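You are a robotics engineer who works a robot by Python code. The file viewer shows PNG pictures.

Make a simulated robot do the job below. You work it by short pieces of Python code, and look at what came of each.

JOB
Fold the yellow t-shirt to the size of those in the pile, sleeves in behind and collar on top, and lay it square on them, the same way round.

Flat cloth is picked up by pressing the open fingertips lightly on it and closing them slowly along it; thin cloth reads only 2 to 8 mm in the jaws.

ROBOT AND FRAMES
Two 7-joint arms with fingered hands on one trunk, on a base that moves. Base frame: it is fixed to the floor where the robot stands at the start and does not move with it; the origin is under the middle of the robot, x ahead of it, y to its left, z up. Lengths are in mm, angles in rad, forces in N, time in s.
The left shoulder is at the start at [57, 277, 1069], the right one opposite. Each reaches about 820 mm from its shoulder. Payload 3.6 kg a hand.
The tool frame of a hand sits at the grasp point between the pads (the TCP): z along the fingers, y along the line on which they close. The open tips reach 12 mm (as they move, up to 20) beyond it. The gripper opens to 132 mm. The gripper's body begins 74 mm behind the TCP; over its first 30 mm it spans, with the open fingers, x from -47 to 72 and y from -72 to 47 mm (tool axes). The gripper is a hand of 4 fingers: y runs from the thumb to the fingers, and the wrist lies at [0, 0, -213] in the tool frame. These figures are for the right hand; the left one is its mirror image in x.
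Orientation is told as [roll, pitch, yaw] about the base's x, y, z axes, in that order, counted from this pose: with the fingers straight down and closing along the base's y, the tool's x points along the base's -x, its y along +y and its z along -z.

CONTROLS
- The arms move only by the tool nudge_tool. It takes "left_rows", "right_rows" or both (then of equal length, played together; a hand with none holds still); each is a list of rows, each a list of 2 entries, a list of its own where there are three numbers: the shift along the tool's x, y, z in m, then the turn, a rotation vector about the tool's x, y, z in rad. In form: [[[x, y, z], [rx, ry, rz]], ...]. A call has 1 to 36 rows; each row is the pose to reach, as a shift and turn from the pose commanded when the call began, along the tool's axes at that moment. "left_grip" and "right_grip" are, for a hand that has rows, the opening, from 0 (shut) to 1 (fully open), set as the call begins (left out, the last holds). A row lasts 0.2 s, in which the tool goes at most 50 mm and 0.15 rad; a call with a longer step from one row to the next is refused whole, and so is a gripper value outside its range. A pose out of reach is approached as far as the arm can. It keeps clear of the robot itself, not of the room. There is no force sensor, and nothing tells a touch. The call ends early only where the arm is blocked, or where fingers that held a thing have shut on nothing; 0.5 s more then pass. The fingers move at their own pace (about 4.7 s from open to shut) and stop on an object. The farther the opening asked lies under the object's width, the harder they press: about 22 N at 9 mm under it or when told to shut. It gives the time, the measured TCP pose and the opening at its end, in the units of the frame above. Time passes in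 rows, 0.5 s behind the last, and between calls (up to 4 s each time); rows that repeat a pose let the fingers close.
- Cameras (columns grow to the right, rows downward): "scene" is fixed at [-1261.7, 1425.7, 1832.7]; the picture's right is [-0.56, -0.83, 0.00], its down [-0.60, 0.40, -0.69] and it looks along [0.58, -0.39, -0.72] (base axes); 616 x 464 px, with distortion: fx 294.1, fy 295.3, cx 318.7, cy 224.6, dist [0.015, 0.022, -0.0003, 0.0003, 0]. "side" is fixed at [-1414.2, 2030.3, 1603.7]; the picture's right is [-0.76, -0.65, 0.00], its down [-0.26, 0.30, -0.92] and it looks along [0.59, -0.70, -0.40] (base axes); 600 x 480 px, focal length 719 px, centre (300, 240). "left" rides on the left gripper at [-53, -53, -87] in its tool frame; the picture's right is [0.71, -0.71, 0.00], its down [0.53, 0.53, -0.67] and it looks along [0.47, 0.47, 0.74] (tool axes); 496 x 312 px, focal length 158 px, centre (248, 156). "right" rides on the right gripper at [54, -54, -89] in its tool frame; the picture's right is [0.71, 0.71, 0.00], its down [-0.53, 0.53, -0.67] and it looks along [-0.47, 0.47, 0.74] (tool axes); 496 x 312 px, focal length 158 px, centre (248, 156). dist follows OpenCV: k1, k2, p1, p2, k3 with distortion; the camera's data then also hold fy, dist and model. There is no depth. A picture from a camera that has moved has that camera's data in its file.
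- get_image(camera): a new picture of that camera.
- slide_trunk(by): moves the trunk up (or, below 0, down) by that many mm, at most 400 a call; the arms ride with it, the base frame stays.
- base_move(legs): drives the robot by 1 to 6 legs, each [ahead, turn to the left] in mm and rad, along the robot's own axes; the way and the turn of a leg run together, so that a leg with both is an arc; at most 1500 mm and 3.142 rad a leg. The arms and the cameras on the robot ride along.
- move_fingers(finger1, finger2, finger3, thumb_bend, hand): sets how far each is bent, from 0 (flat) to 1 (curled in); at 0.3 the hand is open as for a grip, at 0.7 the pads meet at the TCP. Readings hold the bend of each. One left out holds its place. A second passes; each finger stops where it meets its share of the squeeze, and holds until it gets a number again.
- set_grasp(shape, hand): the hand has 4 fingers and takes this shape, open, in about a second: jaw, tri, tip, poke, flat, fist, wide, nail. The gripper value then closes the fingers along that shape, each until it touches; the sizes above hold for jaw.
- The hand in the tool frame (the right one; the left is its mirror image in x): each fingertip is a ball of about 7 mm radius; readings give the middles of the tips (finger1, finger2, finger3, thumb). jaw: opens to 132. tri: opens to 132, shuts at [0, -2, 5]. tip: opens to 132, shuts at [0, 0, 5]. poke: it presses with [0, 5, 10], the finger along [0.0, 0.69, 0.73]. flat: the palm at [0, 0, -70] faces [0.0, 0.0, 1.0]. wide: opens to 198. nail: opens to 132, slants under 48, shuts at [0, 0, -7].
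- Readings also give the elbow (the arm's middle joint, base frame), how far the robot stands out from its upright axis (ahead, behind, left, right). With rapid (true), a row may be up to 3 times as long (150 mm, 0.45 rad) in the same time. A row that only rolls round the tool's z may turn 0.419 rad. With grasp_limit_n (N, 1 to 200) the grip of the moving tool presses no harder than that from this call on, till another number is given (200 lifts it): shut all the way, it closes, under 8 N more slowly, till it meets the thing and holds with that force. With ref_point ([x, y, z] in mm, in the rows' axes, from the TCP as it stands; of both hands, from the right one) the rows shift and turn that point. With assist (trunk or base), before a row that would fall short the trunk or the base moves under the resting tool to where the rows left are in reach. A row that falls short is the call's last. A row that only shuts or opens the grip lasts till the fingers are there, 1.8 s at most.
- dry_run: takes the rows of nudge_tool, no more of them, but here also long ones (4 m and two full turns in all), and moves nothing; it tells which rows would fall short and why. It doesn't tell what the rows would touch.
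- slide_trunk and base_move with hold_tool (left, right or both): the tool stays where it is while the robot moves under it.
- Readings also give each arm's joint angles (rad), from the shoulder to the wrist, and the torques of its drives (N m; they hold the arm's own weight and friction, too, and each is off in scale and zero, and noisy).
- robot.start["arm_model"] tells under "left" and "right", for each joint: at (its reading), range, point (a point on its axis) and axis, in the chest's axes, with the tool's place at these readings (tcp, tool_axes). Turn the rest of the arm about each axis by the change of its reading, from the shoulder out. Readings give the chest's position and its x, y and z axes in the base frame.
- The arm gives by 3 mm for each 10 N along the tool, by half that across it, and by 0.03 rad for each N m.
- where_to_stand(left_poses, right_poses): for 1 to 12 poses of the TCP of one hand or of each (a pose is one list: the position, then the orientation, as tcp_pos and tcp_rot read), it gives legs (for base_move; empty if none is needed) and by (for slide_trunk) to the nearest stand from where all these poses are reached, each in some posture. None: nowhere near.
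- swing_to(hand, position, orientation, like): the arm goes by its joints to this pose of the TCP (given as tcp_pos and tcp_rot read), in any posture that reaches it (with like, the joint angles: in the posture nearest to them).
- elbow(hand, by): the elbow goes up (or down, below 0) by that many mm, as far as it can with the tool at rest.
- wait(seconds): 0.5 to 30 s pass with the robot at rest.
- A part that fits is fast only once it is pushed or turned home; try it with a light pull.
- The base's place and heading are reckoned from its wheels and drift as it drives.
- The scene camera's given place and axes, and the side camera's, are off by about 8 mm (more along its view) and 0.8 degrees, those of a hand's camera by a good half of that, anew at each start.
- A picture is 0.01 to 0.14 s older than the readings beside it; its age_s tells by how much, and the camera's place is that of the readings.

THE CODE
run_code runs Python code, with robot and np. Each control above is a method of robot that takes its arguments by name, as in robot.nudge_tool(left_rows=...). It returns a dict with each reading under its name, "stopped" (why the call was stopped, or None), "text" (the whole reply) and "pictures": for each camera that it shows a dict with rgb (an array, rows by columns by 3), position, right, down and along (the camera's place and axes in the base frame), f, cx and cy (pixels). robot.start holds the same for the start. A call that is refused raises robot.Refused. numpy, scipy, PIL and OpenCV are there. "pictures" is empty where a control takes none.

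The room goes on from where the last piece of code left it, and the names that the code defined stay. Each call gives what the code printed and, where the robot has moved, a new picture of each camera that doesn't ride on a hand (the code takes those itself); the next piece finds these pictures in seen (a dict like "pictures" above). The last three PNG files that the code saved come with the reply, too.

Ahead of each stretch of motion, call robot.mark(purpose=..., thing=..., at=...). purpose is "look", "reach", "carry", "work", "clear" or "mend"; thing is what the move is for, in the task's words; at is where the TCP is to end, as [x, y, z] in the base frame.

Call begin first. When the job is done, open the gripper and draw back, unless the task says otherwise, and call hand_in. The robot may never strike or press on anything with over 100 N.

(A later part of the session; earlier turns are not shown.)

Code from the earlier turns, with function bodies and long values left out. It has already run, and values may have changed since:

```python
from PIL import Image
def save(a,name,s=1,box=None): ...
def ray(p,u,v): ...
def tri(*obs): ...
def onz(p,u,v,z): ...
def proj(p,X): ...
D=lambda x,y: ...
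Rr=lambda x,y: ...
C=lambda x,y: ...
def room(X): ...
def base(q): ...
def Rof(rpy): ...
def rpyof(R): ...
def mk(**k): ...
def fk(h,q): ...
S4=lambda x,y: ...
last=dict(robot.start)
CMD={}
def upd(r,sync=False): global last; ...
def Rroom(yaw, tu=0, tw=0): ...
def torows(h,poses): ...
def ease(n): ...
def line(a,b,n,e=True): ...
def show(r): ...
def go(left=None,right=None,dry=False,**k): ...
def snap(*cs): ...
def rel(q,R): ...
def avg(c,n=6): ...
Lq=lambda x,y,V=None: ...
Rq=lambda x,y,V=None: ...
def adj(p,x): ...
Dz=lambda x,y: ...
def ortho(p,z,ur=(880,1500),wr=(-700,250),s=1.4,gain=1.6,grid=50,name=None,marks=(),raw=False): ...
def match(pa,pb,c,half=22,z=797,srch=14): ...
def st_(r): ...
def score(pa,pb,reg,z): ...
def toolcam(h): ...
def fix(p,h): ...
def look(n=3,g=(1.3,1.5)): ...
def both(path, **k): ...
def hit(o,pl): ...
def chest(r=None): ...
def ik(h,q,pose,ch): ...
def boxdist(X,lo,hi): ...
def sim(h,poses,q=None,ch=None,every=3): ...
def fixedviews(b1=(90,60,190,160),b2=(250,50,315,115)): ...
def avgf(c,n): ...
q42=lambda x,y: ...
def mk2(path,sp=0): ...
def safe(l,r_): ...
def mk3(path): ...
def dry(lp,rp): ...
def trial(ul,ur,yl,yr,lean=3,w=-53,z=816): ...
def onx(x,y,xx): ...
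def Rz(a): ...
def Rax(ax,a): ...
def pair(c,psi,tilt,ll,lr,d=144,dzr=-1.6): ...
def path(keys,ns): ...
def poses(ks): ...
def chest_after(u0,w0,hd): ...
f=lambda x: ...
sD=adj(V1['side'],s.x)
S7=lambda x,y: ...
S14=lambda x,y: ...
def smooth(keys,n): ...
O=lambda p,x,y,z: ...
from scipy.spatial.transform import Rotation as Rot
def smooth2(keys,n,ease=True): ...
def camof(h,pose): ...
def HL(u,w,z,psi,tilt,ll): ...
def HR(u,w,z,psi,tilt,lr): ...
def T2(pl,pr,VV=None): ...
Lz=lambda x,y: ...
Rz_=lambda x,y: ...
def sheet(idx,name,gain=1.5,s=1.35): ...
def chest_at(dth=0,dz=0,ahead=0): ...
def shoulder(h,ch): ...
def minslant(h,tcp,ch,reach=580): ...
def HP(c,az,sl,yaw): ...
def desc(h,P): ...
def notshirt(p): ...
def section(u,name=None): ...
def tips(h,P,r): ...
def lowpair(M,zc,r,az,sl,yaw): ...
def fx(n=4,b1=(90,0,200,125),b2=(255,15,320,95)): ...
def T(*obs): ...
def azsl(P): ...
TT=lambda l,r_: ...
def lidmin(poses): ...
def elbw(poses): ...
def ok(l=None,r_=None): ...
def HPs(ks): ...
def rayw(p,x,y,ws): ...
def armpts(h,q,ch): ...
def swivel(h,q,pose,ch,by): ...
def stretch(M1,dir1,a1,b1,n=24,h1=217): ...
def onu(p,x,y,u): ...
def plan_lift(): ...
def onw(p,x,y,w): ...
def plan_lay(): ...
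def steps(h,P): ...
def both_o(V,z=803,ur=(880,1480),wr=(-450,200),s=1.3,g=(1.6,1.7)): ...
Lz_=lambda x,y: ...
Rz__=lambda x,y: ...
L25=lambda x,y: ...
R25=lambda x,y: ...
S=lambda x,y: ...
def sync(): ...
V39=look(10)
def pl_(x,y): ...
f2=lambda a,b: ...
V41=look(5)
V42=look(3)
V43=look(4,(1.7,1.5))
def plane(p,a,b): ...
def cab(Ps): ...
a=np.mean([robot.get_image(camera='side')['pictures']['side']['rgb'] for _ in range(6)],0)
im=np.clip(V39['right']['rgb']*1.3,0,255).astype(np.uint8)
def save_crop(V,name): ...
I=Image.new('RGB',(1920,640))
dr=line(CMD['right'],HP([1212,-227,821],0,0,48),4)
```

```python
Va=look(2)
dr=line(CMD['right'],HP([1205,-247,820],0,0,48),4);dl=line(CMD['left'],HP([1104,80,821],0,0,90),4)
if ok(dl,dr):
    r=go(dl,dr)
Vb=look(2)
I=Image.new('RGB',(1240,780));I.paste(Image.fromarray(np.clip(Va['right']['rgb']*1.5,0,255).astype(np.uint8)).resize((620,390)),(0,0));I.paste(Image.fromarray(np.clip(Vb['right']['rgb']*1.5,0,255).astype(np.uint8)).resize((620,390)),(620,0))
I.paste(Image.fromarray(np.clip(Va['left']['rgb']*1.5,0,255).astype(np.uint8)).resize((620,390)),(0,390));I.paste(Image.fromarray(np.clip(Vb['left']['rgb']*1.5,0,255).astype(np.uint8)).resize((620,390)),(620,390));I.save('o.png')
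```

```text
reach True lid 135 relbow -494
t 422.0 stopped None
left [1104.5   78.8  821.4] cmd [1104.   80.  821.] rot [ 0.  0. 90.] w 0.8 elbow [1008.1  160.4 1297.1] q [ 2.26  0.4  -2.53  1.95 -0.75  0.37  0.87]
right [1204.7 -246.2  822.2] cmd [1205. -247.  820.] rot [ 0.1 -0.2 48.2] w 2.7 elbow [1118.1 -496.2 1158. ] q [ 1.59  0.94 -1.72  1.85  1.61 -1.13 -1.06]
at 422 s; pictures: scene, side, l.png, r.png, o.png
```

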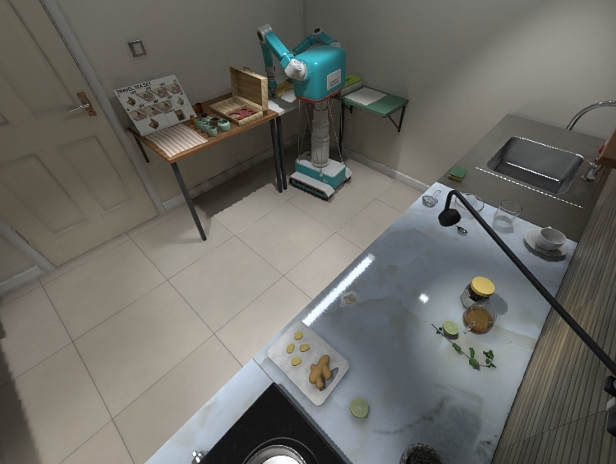

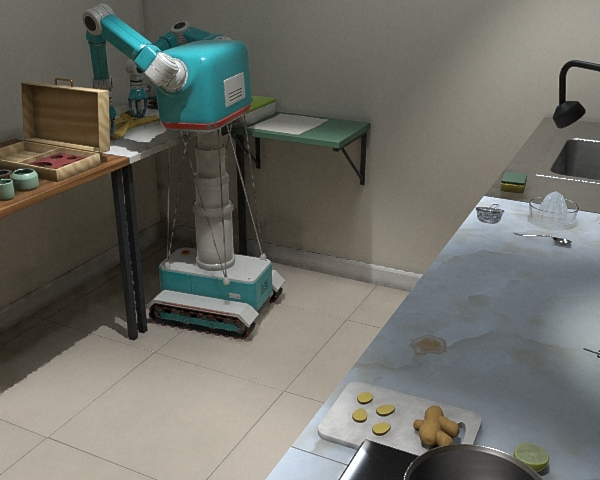

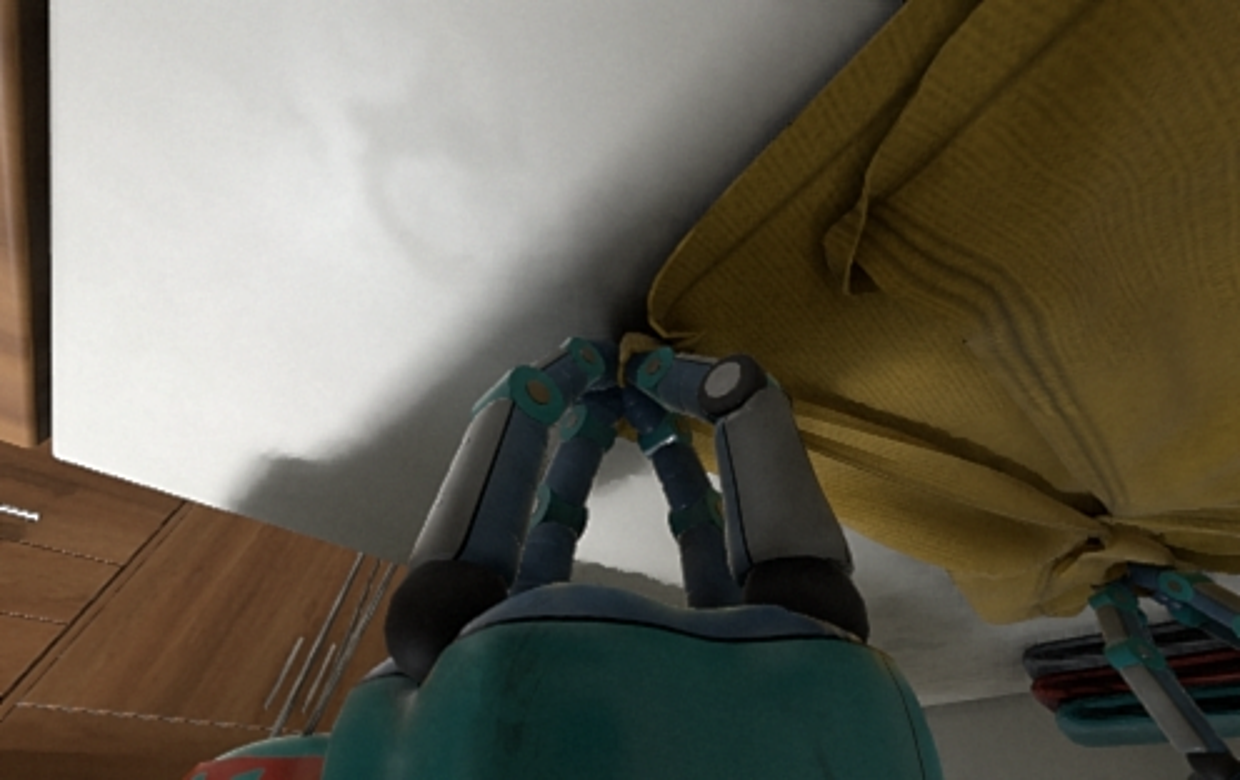

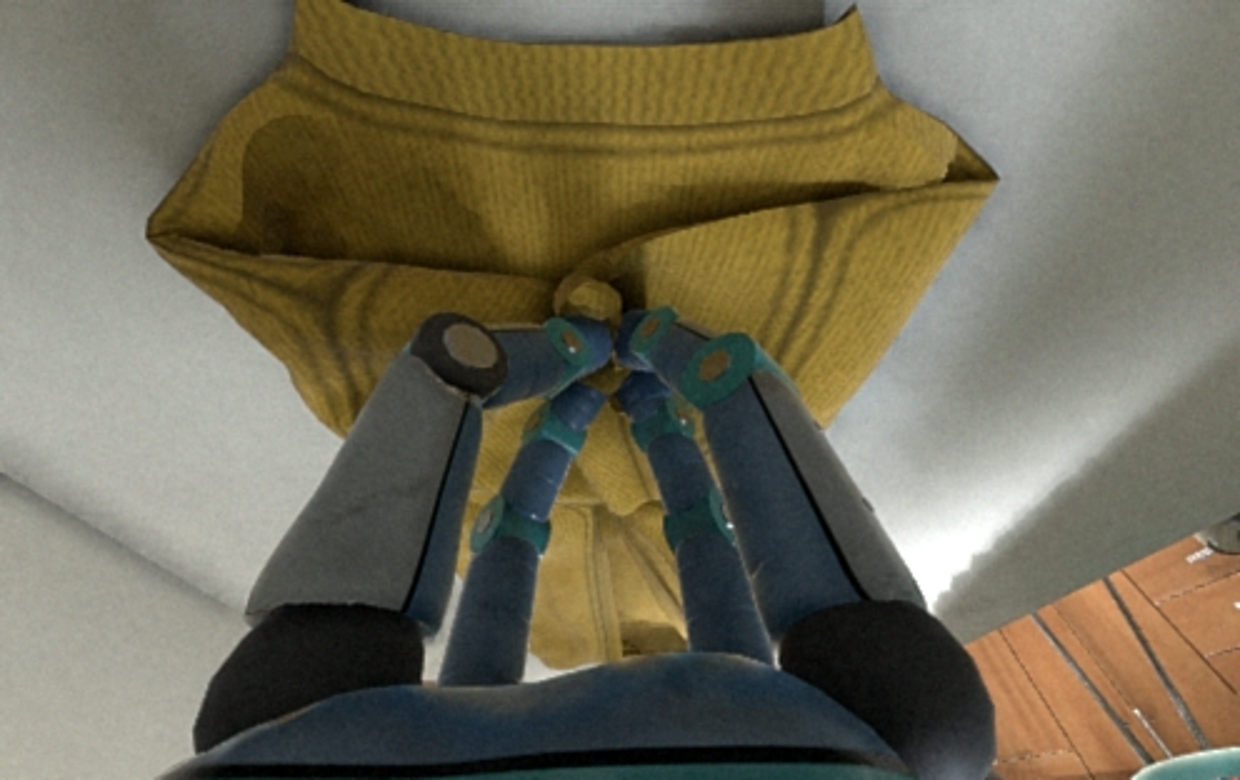

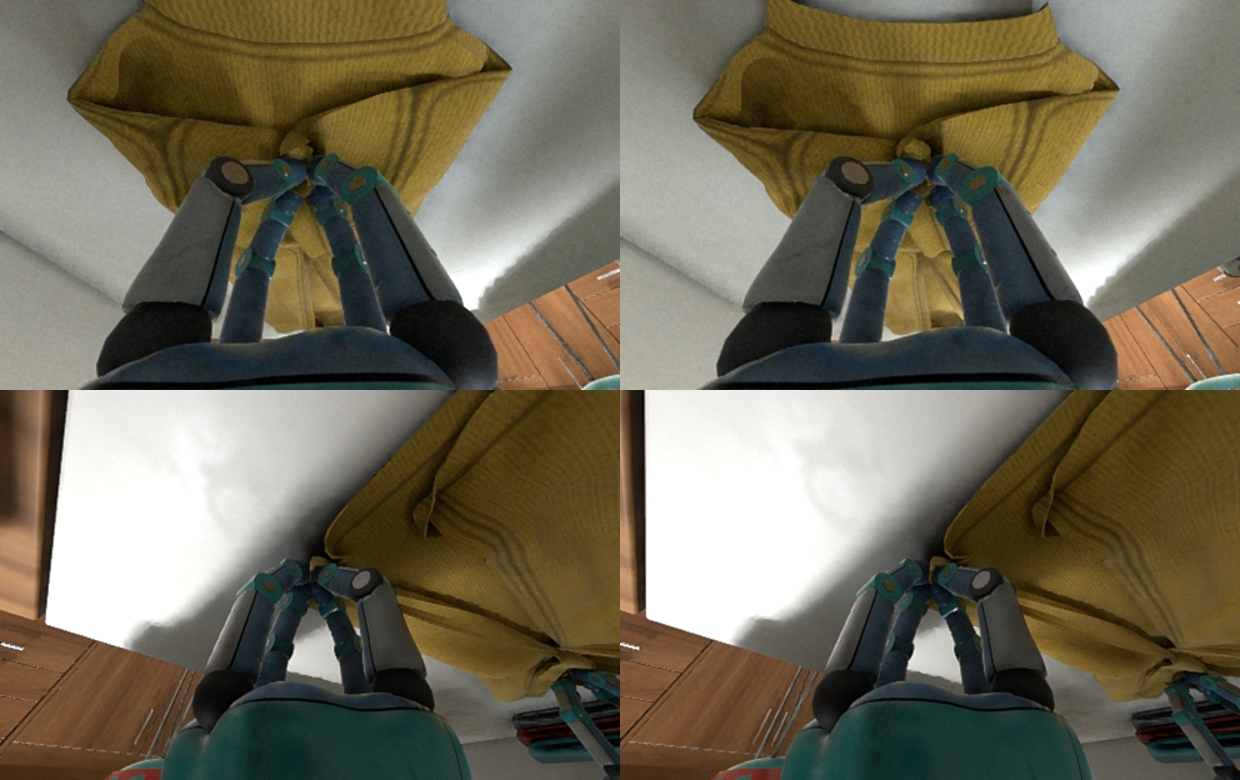

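```python
dr=line(CMD['right'],HP([1192,-293,819.5],0,0,48),7);dl=line(CMD['left'],HP([1102,33,820],0,0,90),7)
if ok(dl,dr):
    r=go(dl,dr)
V46=look(4,(1.7,1.5))
both_o(V46,812,(1000,1380),(-400,100),1.7,(1.5,1.7))
```

```text
reach True lid 148 relbow -534
t 424.3 stopped None
left [1102.2   32.   820.6] cmd [1102.   33.  820.] rot [ 0.   0.  90.1] w 0.8 elbow [1008.7  126.2 1293.1] q [ 2.28  0.29 -2.46  1.91 -0.7   0.39  0.94]
right [1191.7 -292.2  821.6] cmd [1192.  -293.   819.5] rot [ 0.2 -0.1 48.1] w 2.7 elbow [1098.1 -534.4 1167.1] q [ 1.58  1.08 -1.77  1.96  1.59 -1.09 -1.09]
at 424 s; pictures: scene, side, l.png, r.png, o.png
```

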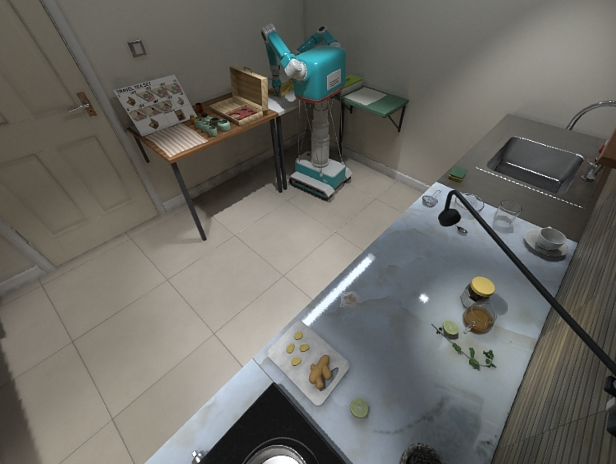

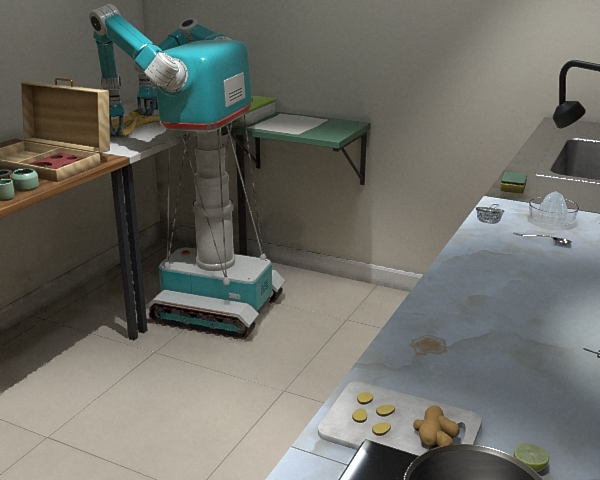

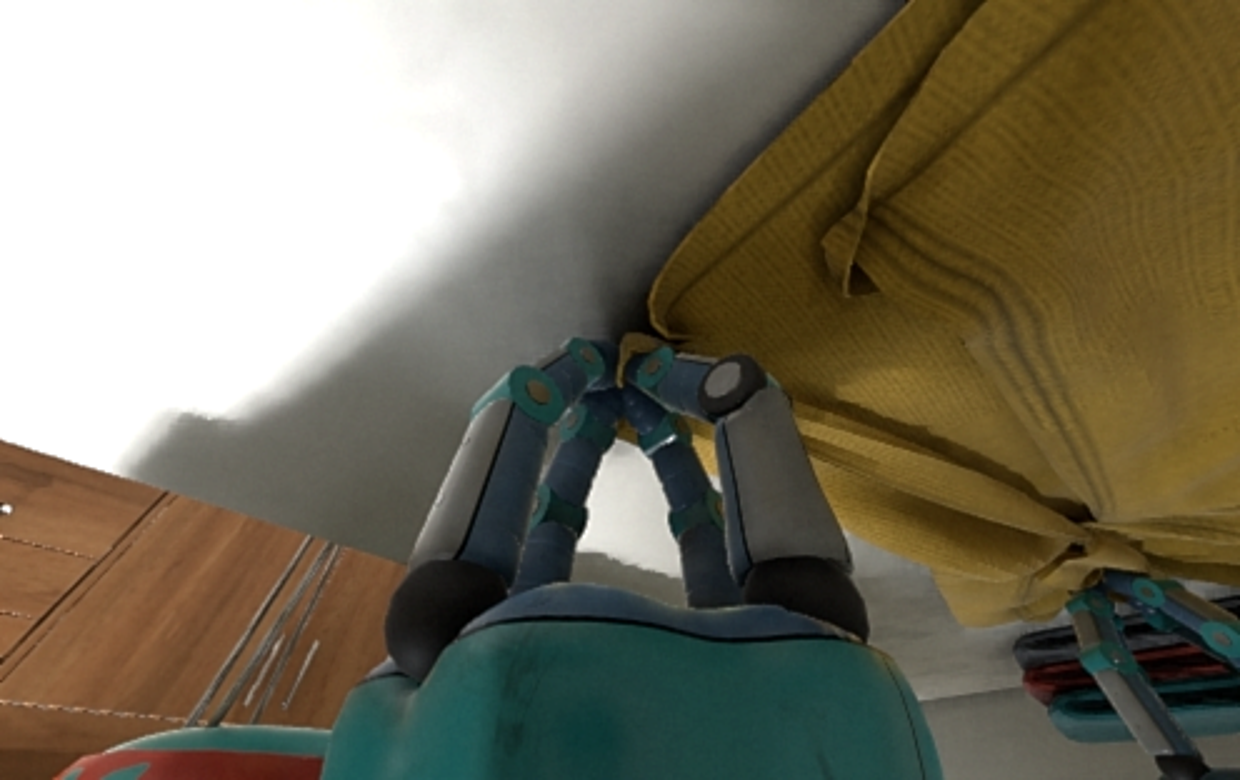

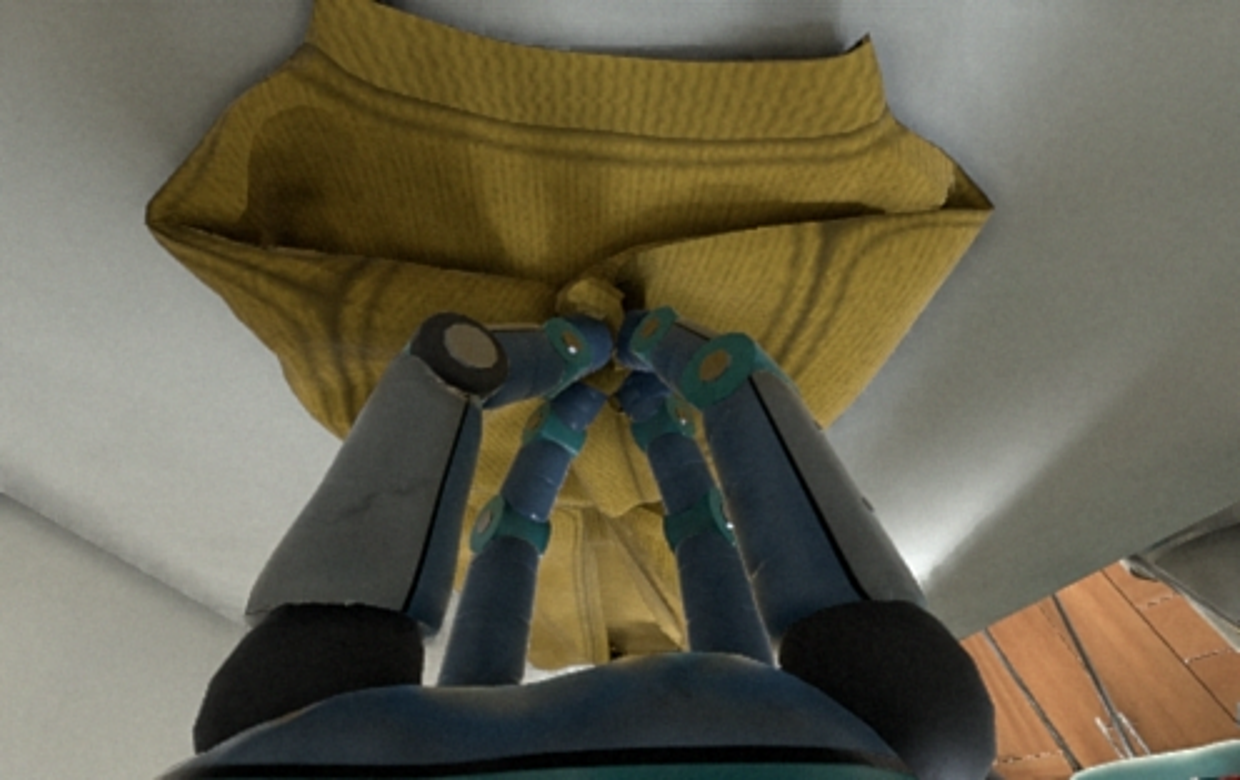

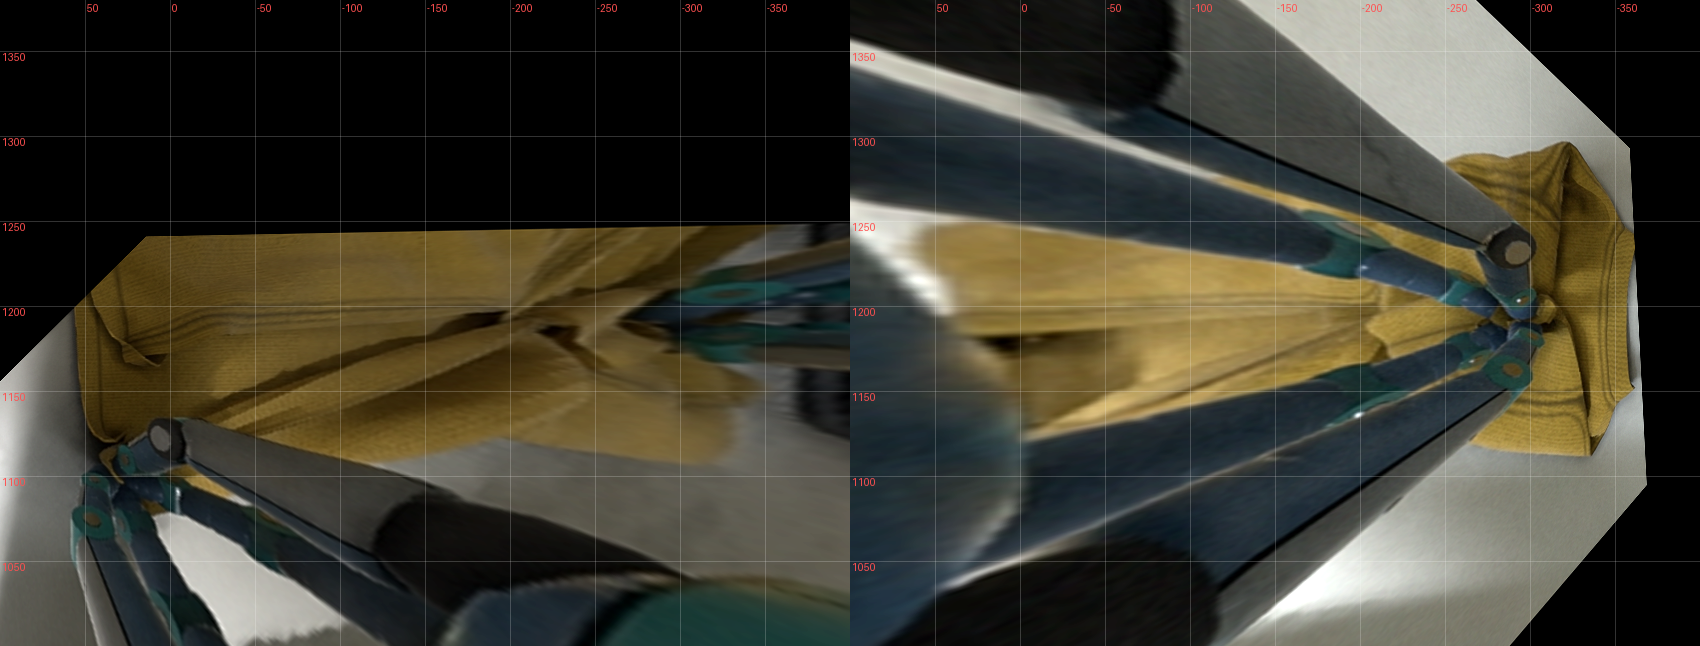

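```python
n=16
kr=[[1192,-293,z,0,0,48] for z in (822,826,829,832,836)]+smooth([[1192,-293,836,0,0,48],[1197,-270,893,0,0,48],[1216,-110,915,0,0,48],[1228,22,880,50,4,48]],n)
dr=HPs(kr)
dl=[CMD['left']]*5+line(CMD['left'],HP([1102,33,821],-20,14,120),n)
print(steps('left',dl),steps('right',dr))
sim('left',dl,every=7);q=sim('right',dr,every=7)
sim('right',line(dr[-1],HP([1232,38,811],50,2,48),5),q=q,every=5)
ok(dl,dr)
```

```text
(np.float64(0.1), np.float64(0.045)) (np.float64(50.5), np.float64(0.017))
left 6 q [ 2.28  0.28 -2.48  1.92 -0.7   0.35  0.98] minmargin 0.09 j3 err 0.000 elbow [1008.  123. 1293.] wrist [1098.   35. 1033.] lid 184
left 13 q [ 2.36  0.2  -2.58  2.02 -0.6   0.1   1.19] minmargin -0.01 j3 err 0.000 elbow [ 994.   94. 1305.] wrist [1075.   46. 1031.] lid 188
left 20 q [ 2.43  0.11 -2.64  2.09 -0.45 -0.11  1.33] minmargin -0.07 j3 err 0.000 elbow [ 982.   62. 1308.] wrist [1054.   51. 1028.] lid 192
right 6 q [ 1.62  1.11 -1.75  1.97  1.63 -1.13 -1.11] minmargin 0.54 j4 err 0.000 elbow [1094. -538. 1179.] wrist [1192. -295. 1057.] lid 540
right 13 q [ 1.79  0.73 -1.63  1.65  1.83 -1.29 -1.04] minmargin 0.72 j6 err 0.000 elbow [1129. -416. 1202.] wrist [1213. -148. 1128.] lid 393
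right 20 q [ 1.78  0.17 -1.6   1.    1.83 -1.28 -1.12] minmargin 0.57 j2 err 0.000 elbow [1111. -252. 1150.] wrist [1218.   11. 1092.] lid 227
right 4 q [ 1.66 -0.03 -1.64  0.69  1.81 -1.26 -1.25] minmargin 0.37 j2 err 0.000 elbow [1089. -212. 1095.] wrist [1227.   32. 1024.] lid 209
reach True lid 168 relbow -542
at 424 s; pictures: scene, side
```

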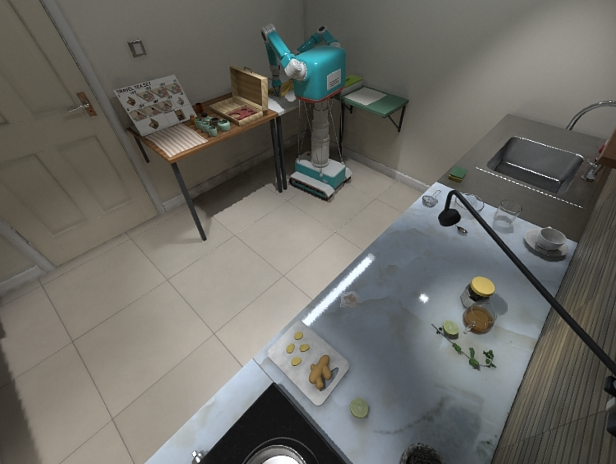

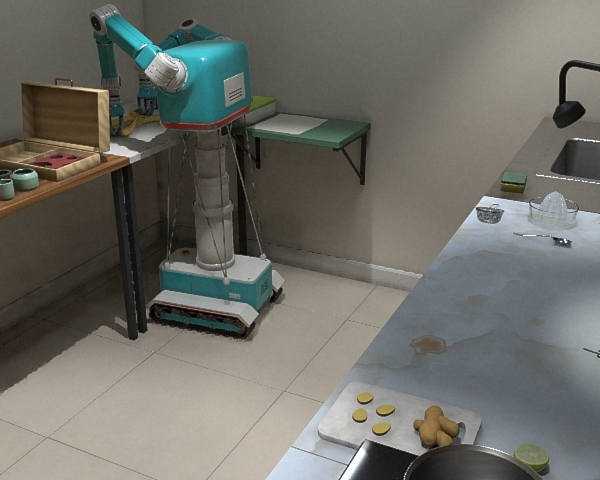

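```python
n=18
kr=[[1192,-293,z,0,0,48] for z in (822,825,827,830,834)]+smooth([[1192,-293,834,0,0,48],[1197,-262,893,0,0,48],[1216,-110,912,0,0,48],[1228,22,878,50,4,48]],n)
dr=HPs(kr)
dl=[CMD['left']]*5+line(CMD['left'],HP([1102,33,821],0,8,120),n)
print(steps('left',dl),steps('right',dr))
robot.mark(purpose='reach',thing='far hem corner of the yellow t-shirt',at=dr[-1][0].tolist())
if ok(dl,dr):
    r=go(dl[:13],dr[:13],right_grip=0.33)
    Vm=look(2)
    r=go(dl[13:],dr[13:])
V47=look(4,(1.7,1.5))
both_o(V47,812,(1000,1380),(-400,100),1.7,(1.5,1.7))
```

```text
(np.float64(0.1), np.float64(0.038)) (np.float64(42.4), np.float64(0.015))
reach True lid 168 relbow -538
t 427.4 stopped None
left [1102.    32.2  821.2] cmd [1102.    33.   820.4] rot [ -3.2   1.  103.1] w 0.8 elbow [ 998.3  101.  1302. ] q [ 2.34  0.22 -2.52  1.95 -0.62  0.26  1.13]
right [1200.5 -231.4  903.7] cmd [1201.  -231.7  902.8] rot [ 0.   0.  48.1] w 42.9 elbow [1109.5 -492.8 1205.1] q [ 1.74  0.98 -1.66  1.88  1.77 -1.25 -1.07]
t 432.1 stopped None
left [1103.    32.7  821.5] cmd [1102.   33.  821.] rot [ -6.9   3.8 120. ] w 0.8 elbow [1030.5  254.6 1214. ] q [ 1.88  0.63 -1.97  2.03 -1.68  0.89  2.15]
right [1227.8   22.3  878.9] cmd [1228.   22.  878.] rot [ 0.  -4.  48.1] w 42.9 elbow [1112.7 -253.4 1148. ] q [ 1.76  0.17 -1.58  1.    1.8  -1.29 -1.11]
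at 432 s; pictures: scene, side, l.png, r.png, o.png
```

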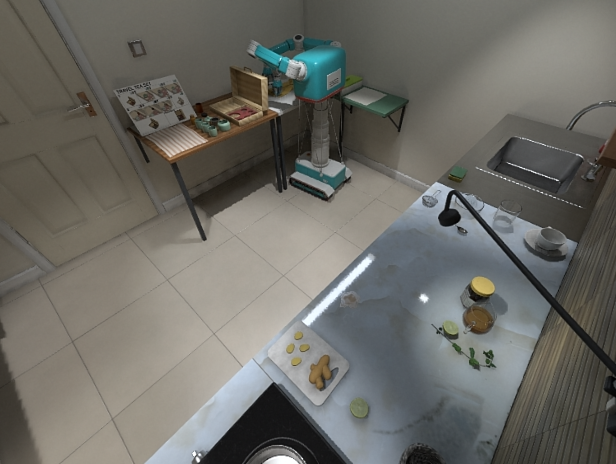

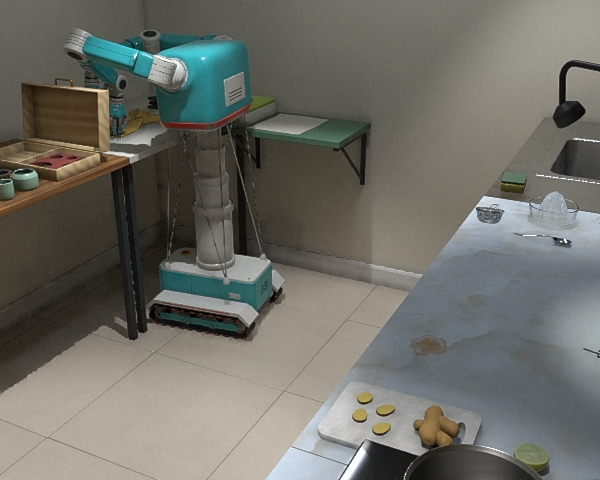

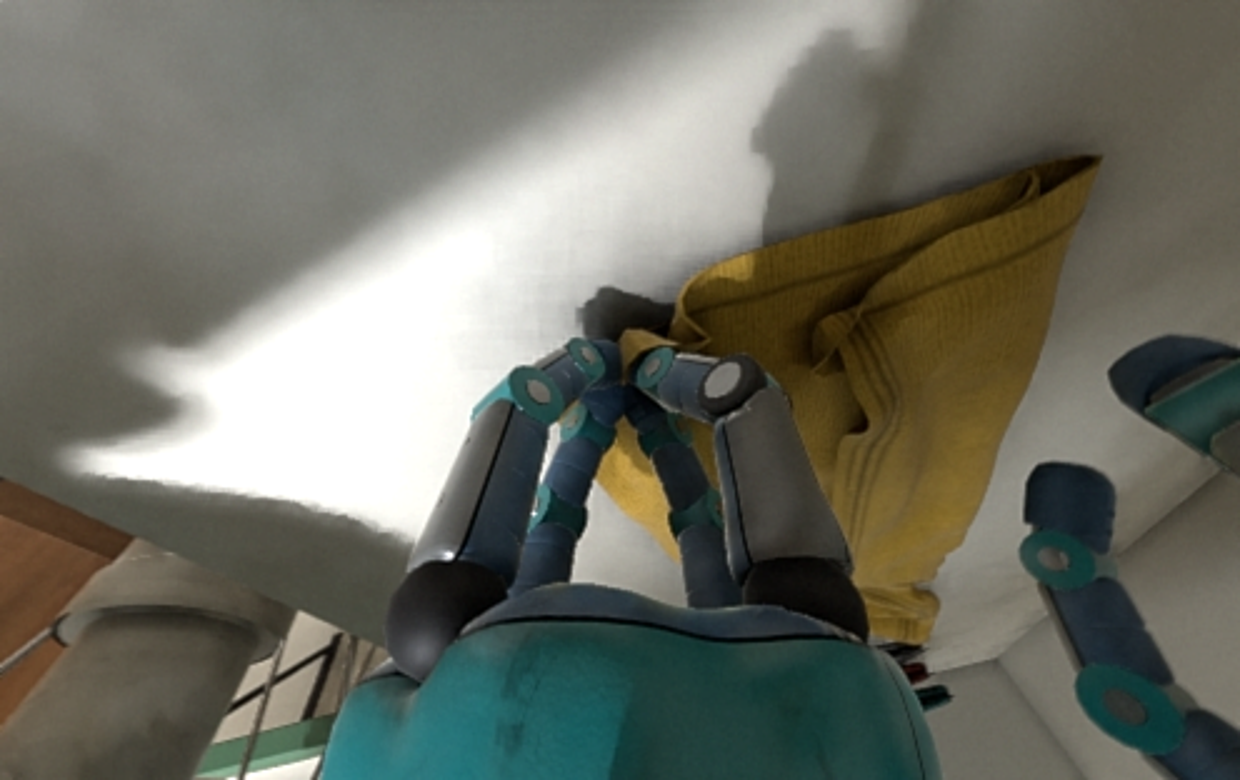

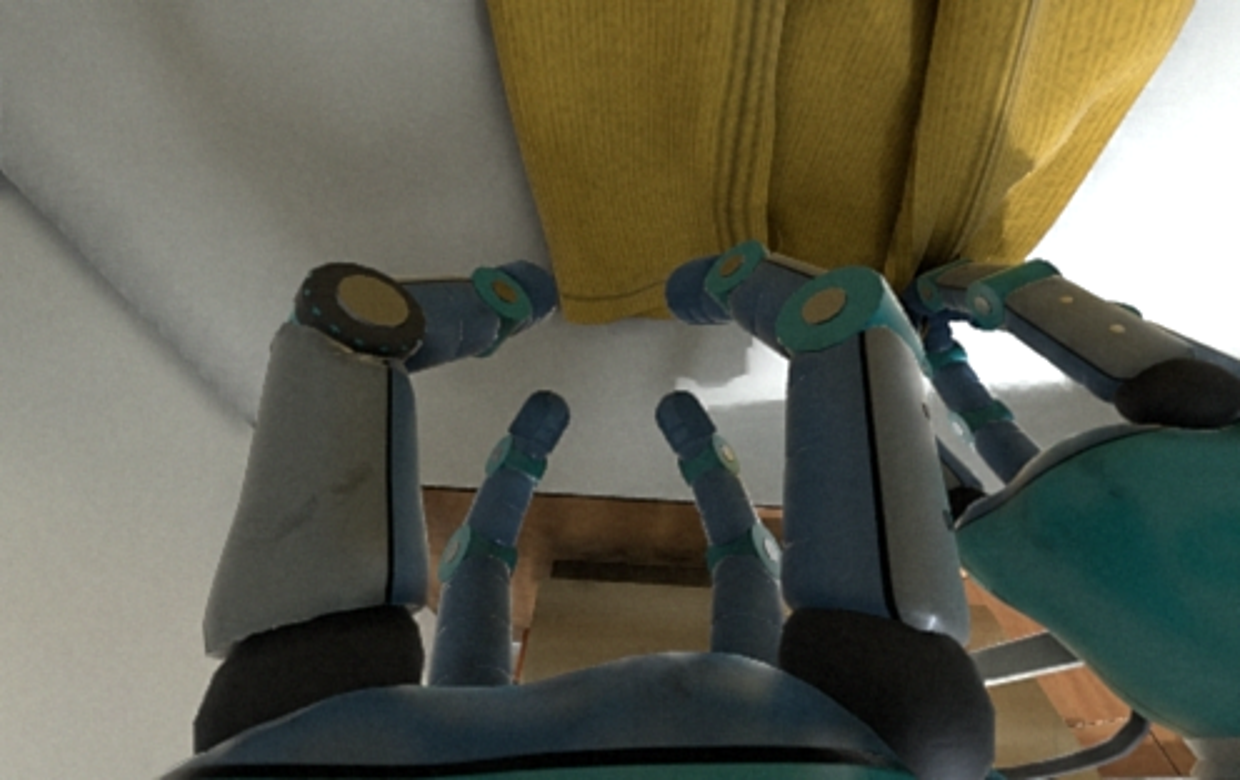

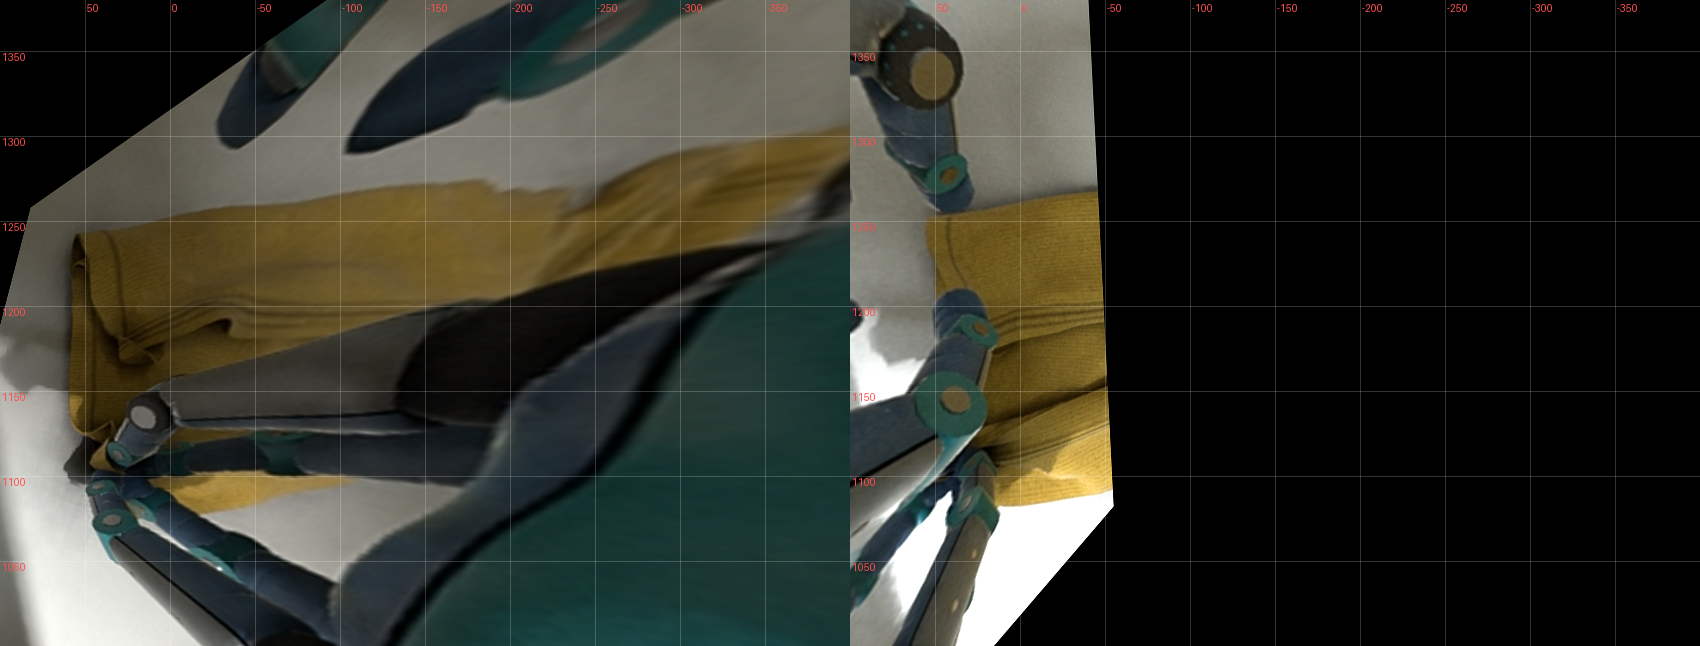

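```python
print('lid now',lidmin([CMD['left']]))
PR=HP([1236,37,810.5],50,1.5,48)
dr=line(CMD['right'],PR,6)
robot.mark(purpose='reach',thing='far hem corner of the yellow t-shirt',at=PR[0].tolist())
if ok(None,dr):
    r=go(None,dr)
    if not r['stopped']:
        r=go(None,[PR]*10,right_grip=0.0)
V48=look(3)
save(np.clip(Vm['right']['rgb']*1.5,0,255).astype(np.uint8),'f.png',2.5)
```

```text
lid now 97.23111769353407
reach True lid 999 relbow -248
t 434.0 stopped None
left [1102.1   32.6  821.9] cmd [1102.   33.  821.] rot [ -7.    3.8 120. ] w 0.8 elbow [1030.5  254.6 1214. ] q [ 1.88  0.63 -1.97  2.03 -1.69  0.89  2.15]
right [1235.2   36.9  813.9] cmd [1236.    37.   810.5] rot [ 0.1 -1.2 48.1] w 43.3 elbow [1085.9 -208.6 1092. ] q [ 1.65 -0.04 -1.59  0.64  1.77 -1.31 -1.28]
t 437.9 stopped None
left [1102.2   32.7  821.8] cmd [1102.   33.  821.] rot [ -7.    3.8 120. ] w 0.8 elbow [1030.5  254.6 1214. ] q [ 1.88  0.63 -1.97  2.03 -1.69  0.89  2.15]
right [1236.2   38.   813.4] cmd [1236.    37.   810.5] rot [ 0.1 -1.6 48.1] w 3.5 elbow [1087.1 -208.8 1092.3] q [ 1.65 -0.04 -1.59  0.64  1.77 -1.3  -1.28]
at 438 s; pictures: scene, side, l.png, r.png, f.png
```

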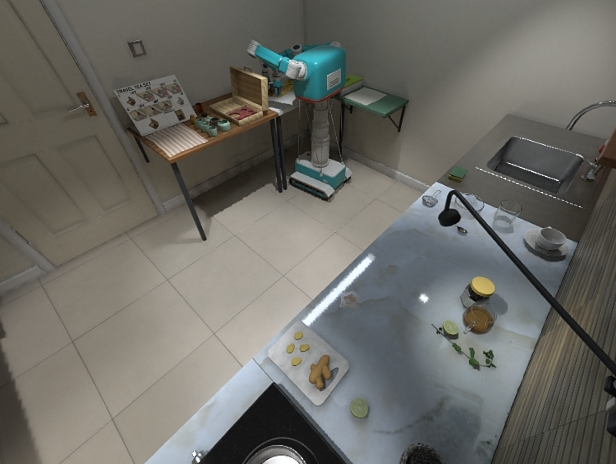

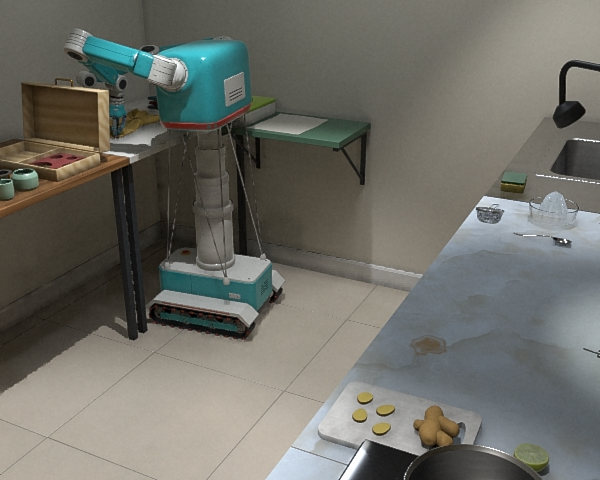

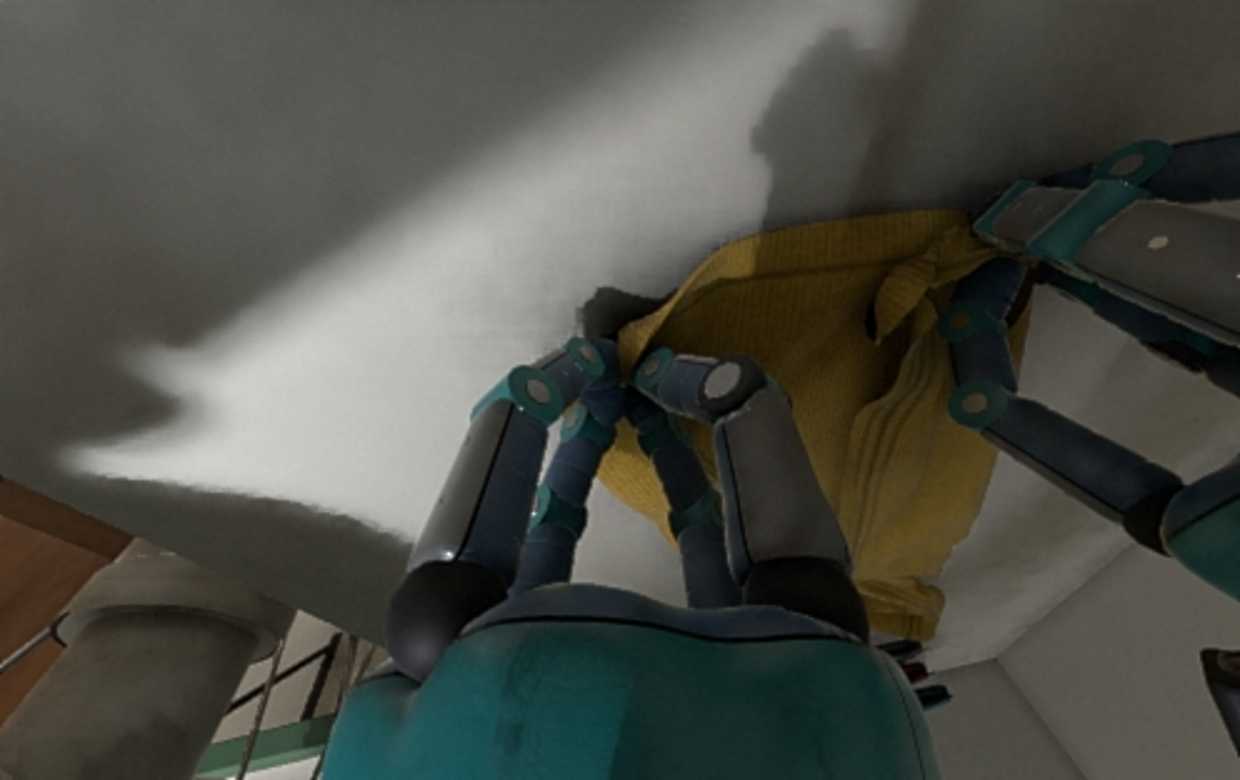

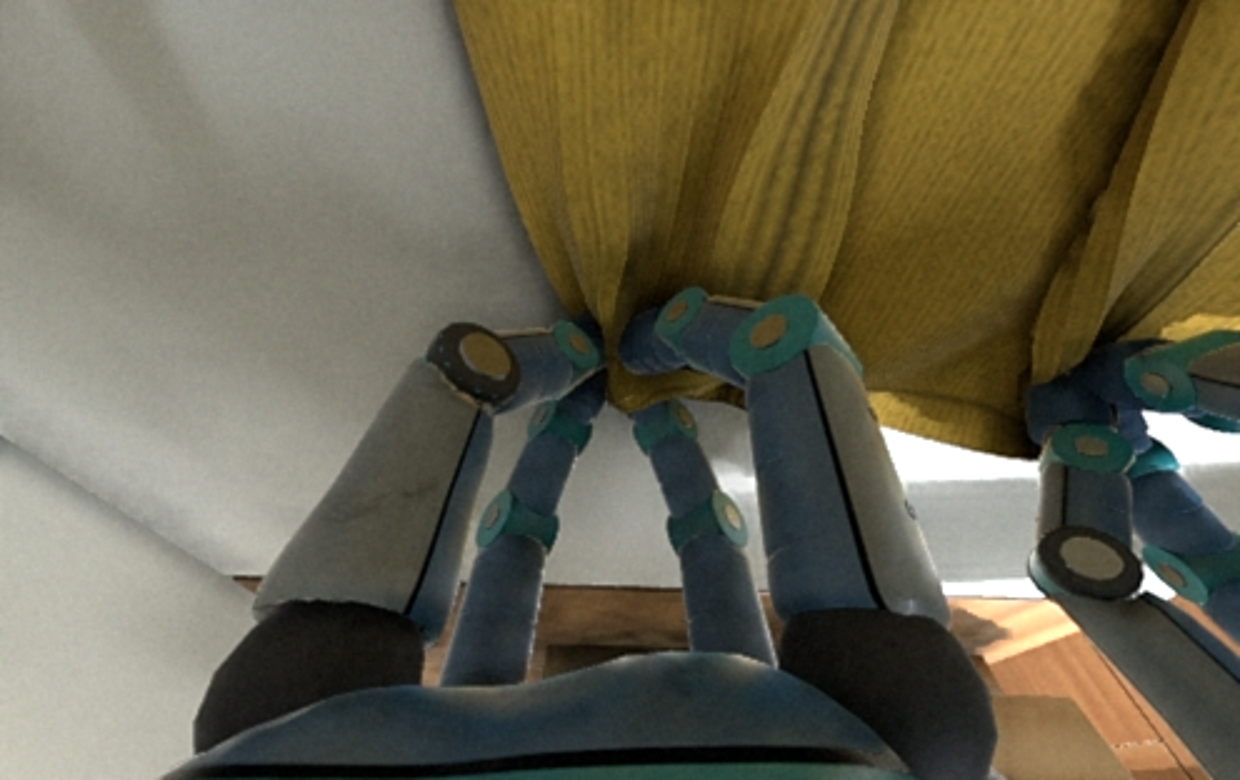

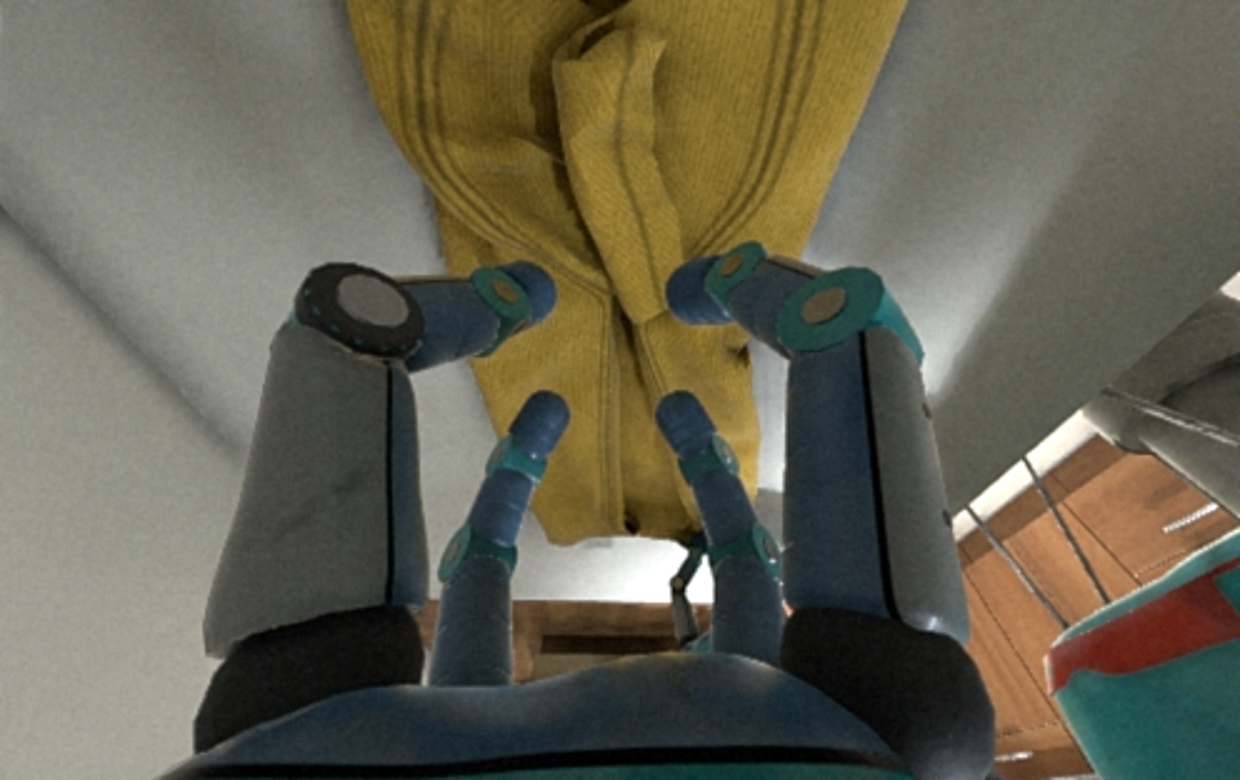

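```python
wz=[(35,815),(-18,872),(-82,936),(-146,972),(-210,944),(-262,893)]
def uc(w):return 1169+(35-w)*35/340
kl=[[uc(w)-67,w-2-3*i/5,z+(6 if i==0 else 0),-45*min(i/3,1),8+2*i/5,120-14*i/5] for i,(w,z) in enumerate(wz)]
kr=[[uc(w)+67,w+2+3*i/5,z-(4.5 if i==0 else 0),50,1.5*(1-i/5),48] for i,(w,z) in enumerate(wz)]
dl=HPs(smooth(kl,22));dr=HPs(smooth(kr,22))
print(steps('left',dl),steps('right',dr))
sim('left',dl,every=4);sim('right',dr,every=6)
print(ok(dl,dr))
```

```text
(np.float64(30.1), np.float64(0.022)) (np.float64(29.5), np.float64(0.002))
left 3 q [ 1.91  0.6  -1.92  2.01 -1.62  0.91  2.12] minmargin 0.50 j4 err 0.000 elbow [1030.  244. 1223.] wrist [1074.   14. 1052.] lid 116
left 7 q [ 2.    0.53 -1.77  1.91 -1.42  0.99  2.  ] minmargin 0.60 j4 err 0.000 elbow [1028.  210. 1250.] wrist [1081.  -40. 1115.] lid 166
left 11 q [ 2.08  0.37 -1.61  1.64 -1.22  1.12  1.84] minmargin 0.77 j2 err 0.000 elbow [1027.  153. 1262.] wrist [1095. -116. 1181.] lid 204
left 15 q [ 2.06  0.1  -1.6   1.34 -1.22  1.12  1.76] minmargin 0.50 j2 err 0.000 elbow [1028.   75. 1226.] wrist [1103. -194. 1150.] lid 224
left 19 q [ 2.01 -0.09 -1.62  1.12 -1.24  1.11  1.68] minmargin 0.32 j2 err 0.000 elbow [1021.   30. 1188.] wrist [1106. -235. 1109.] lid 241
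left 21 q [ 2.   -0.11 -1.63  1.09 -1.25  1.11  1.67] minmargin 0.29 j2 err 0.000 elbow [1019.   24. 1181.] wrist [1106. -241. 1103.] lid 244
right 5 q [ 1.71  0.22 -1.57  1.01  1.78 -1.33 -1.16] minmargin 0.62 j2 err 0.000 elbow [1120. -272. 1137.] wrist [1238.  -14. 1079.] lid 257
right 11 q [ 1.8   0.66 -1.51  1.41  1.86 -1.45 -1.18] minmargin 0.56 j6 err 0.000 elbow [1130. -395. 1207.] wrist [1252. -134. 1183.] lid 378
right 17 q [ 1.67  0.91 -1.56  1.6   1.78 -1.35 -1.27] minmargin 0.65 j6 err 0.000 elbow [1119. -480. 1184.] wrist [1264. -236. 1129.] lid 481
right 21 q [ 1.62  0.95 -1.58  1.61  1.75 -1.32 -1.3 ] minmargin 0.69 j6 err 0.000 elbow [1116. -494. 1174.] wrist [1267. -257. 1106.] lid 502
left hand would fall short: row 17, 18, 19, 20, 21, 22 (row 17: the arm would meet the robot's body; short by 10.0 mm and 0.0 rad; no clear posture reaches the last pose from here; with assist the robot looks for a place from which the rows are in reach)
left fingertips at the last pose, as now bent (base frame): [[1162.0, 21.0, 887.0], [1163.0, 13.0, 888.0], [1167.0, 11.0, 891.0], [1173.0, 20.0, 890.0]]
right fingertips at the last pose, as now bent (base frame): [[1286.0, 48.0, 893.0], [1284.0
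reach False lid 99 relbow -494
False
at 438 s; pictures: scene, side
```

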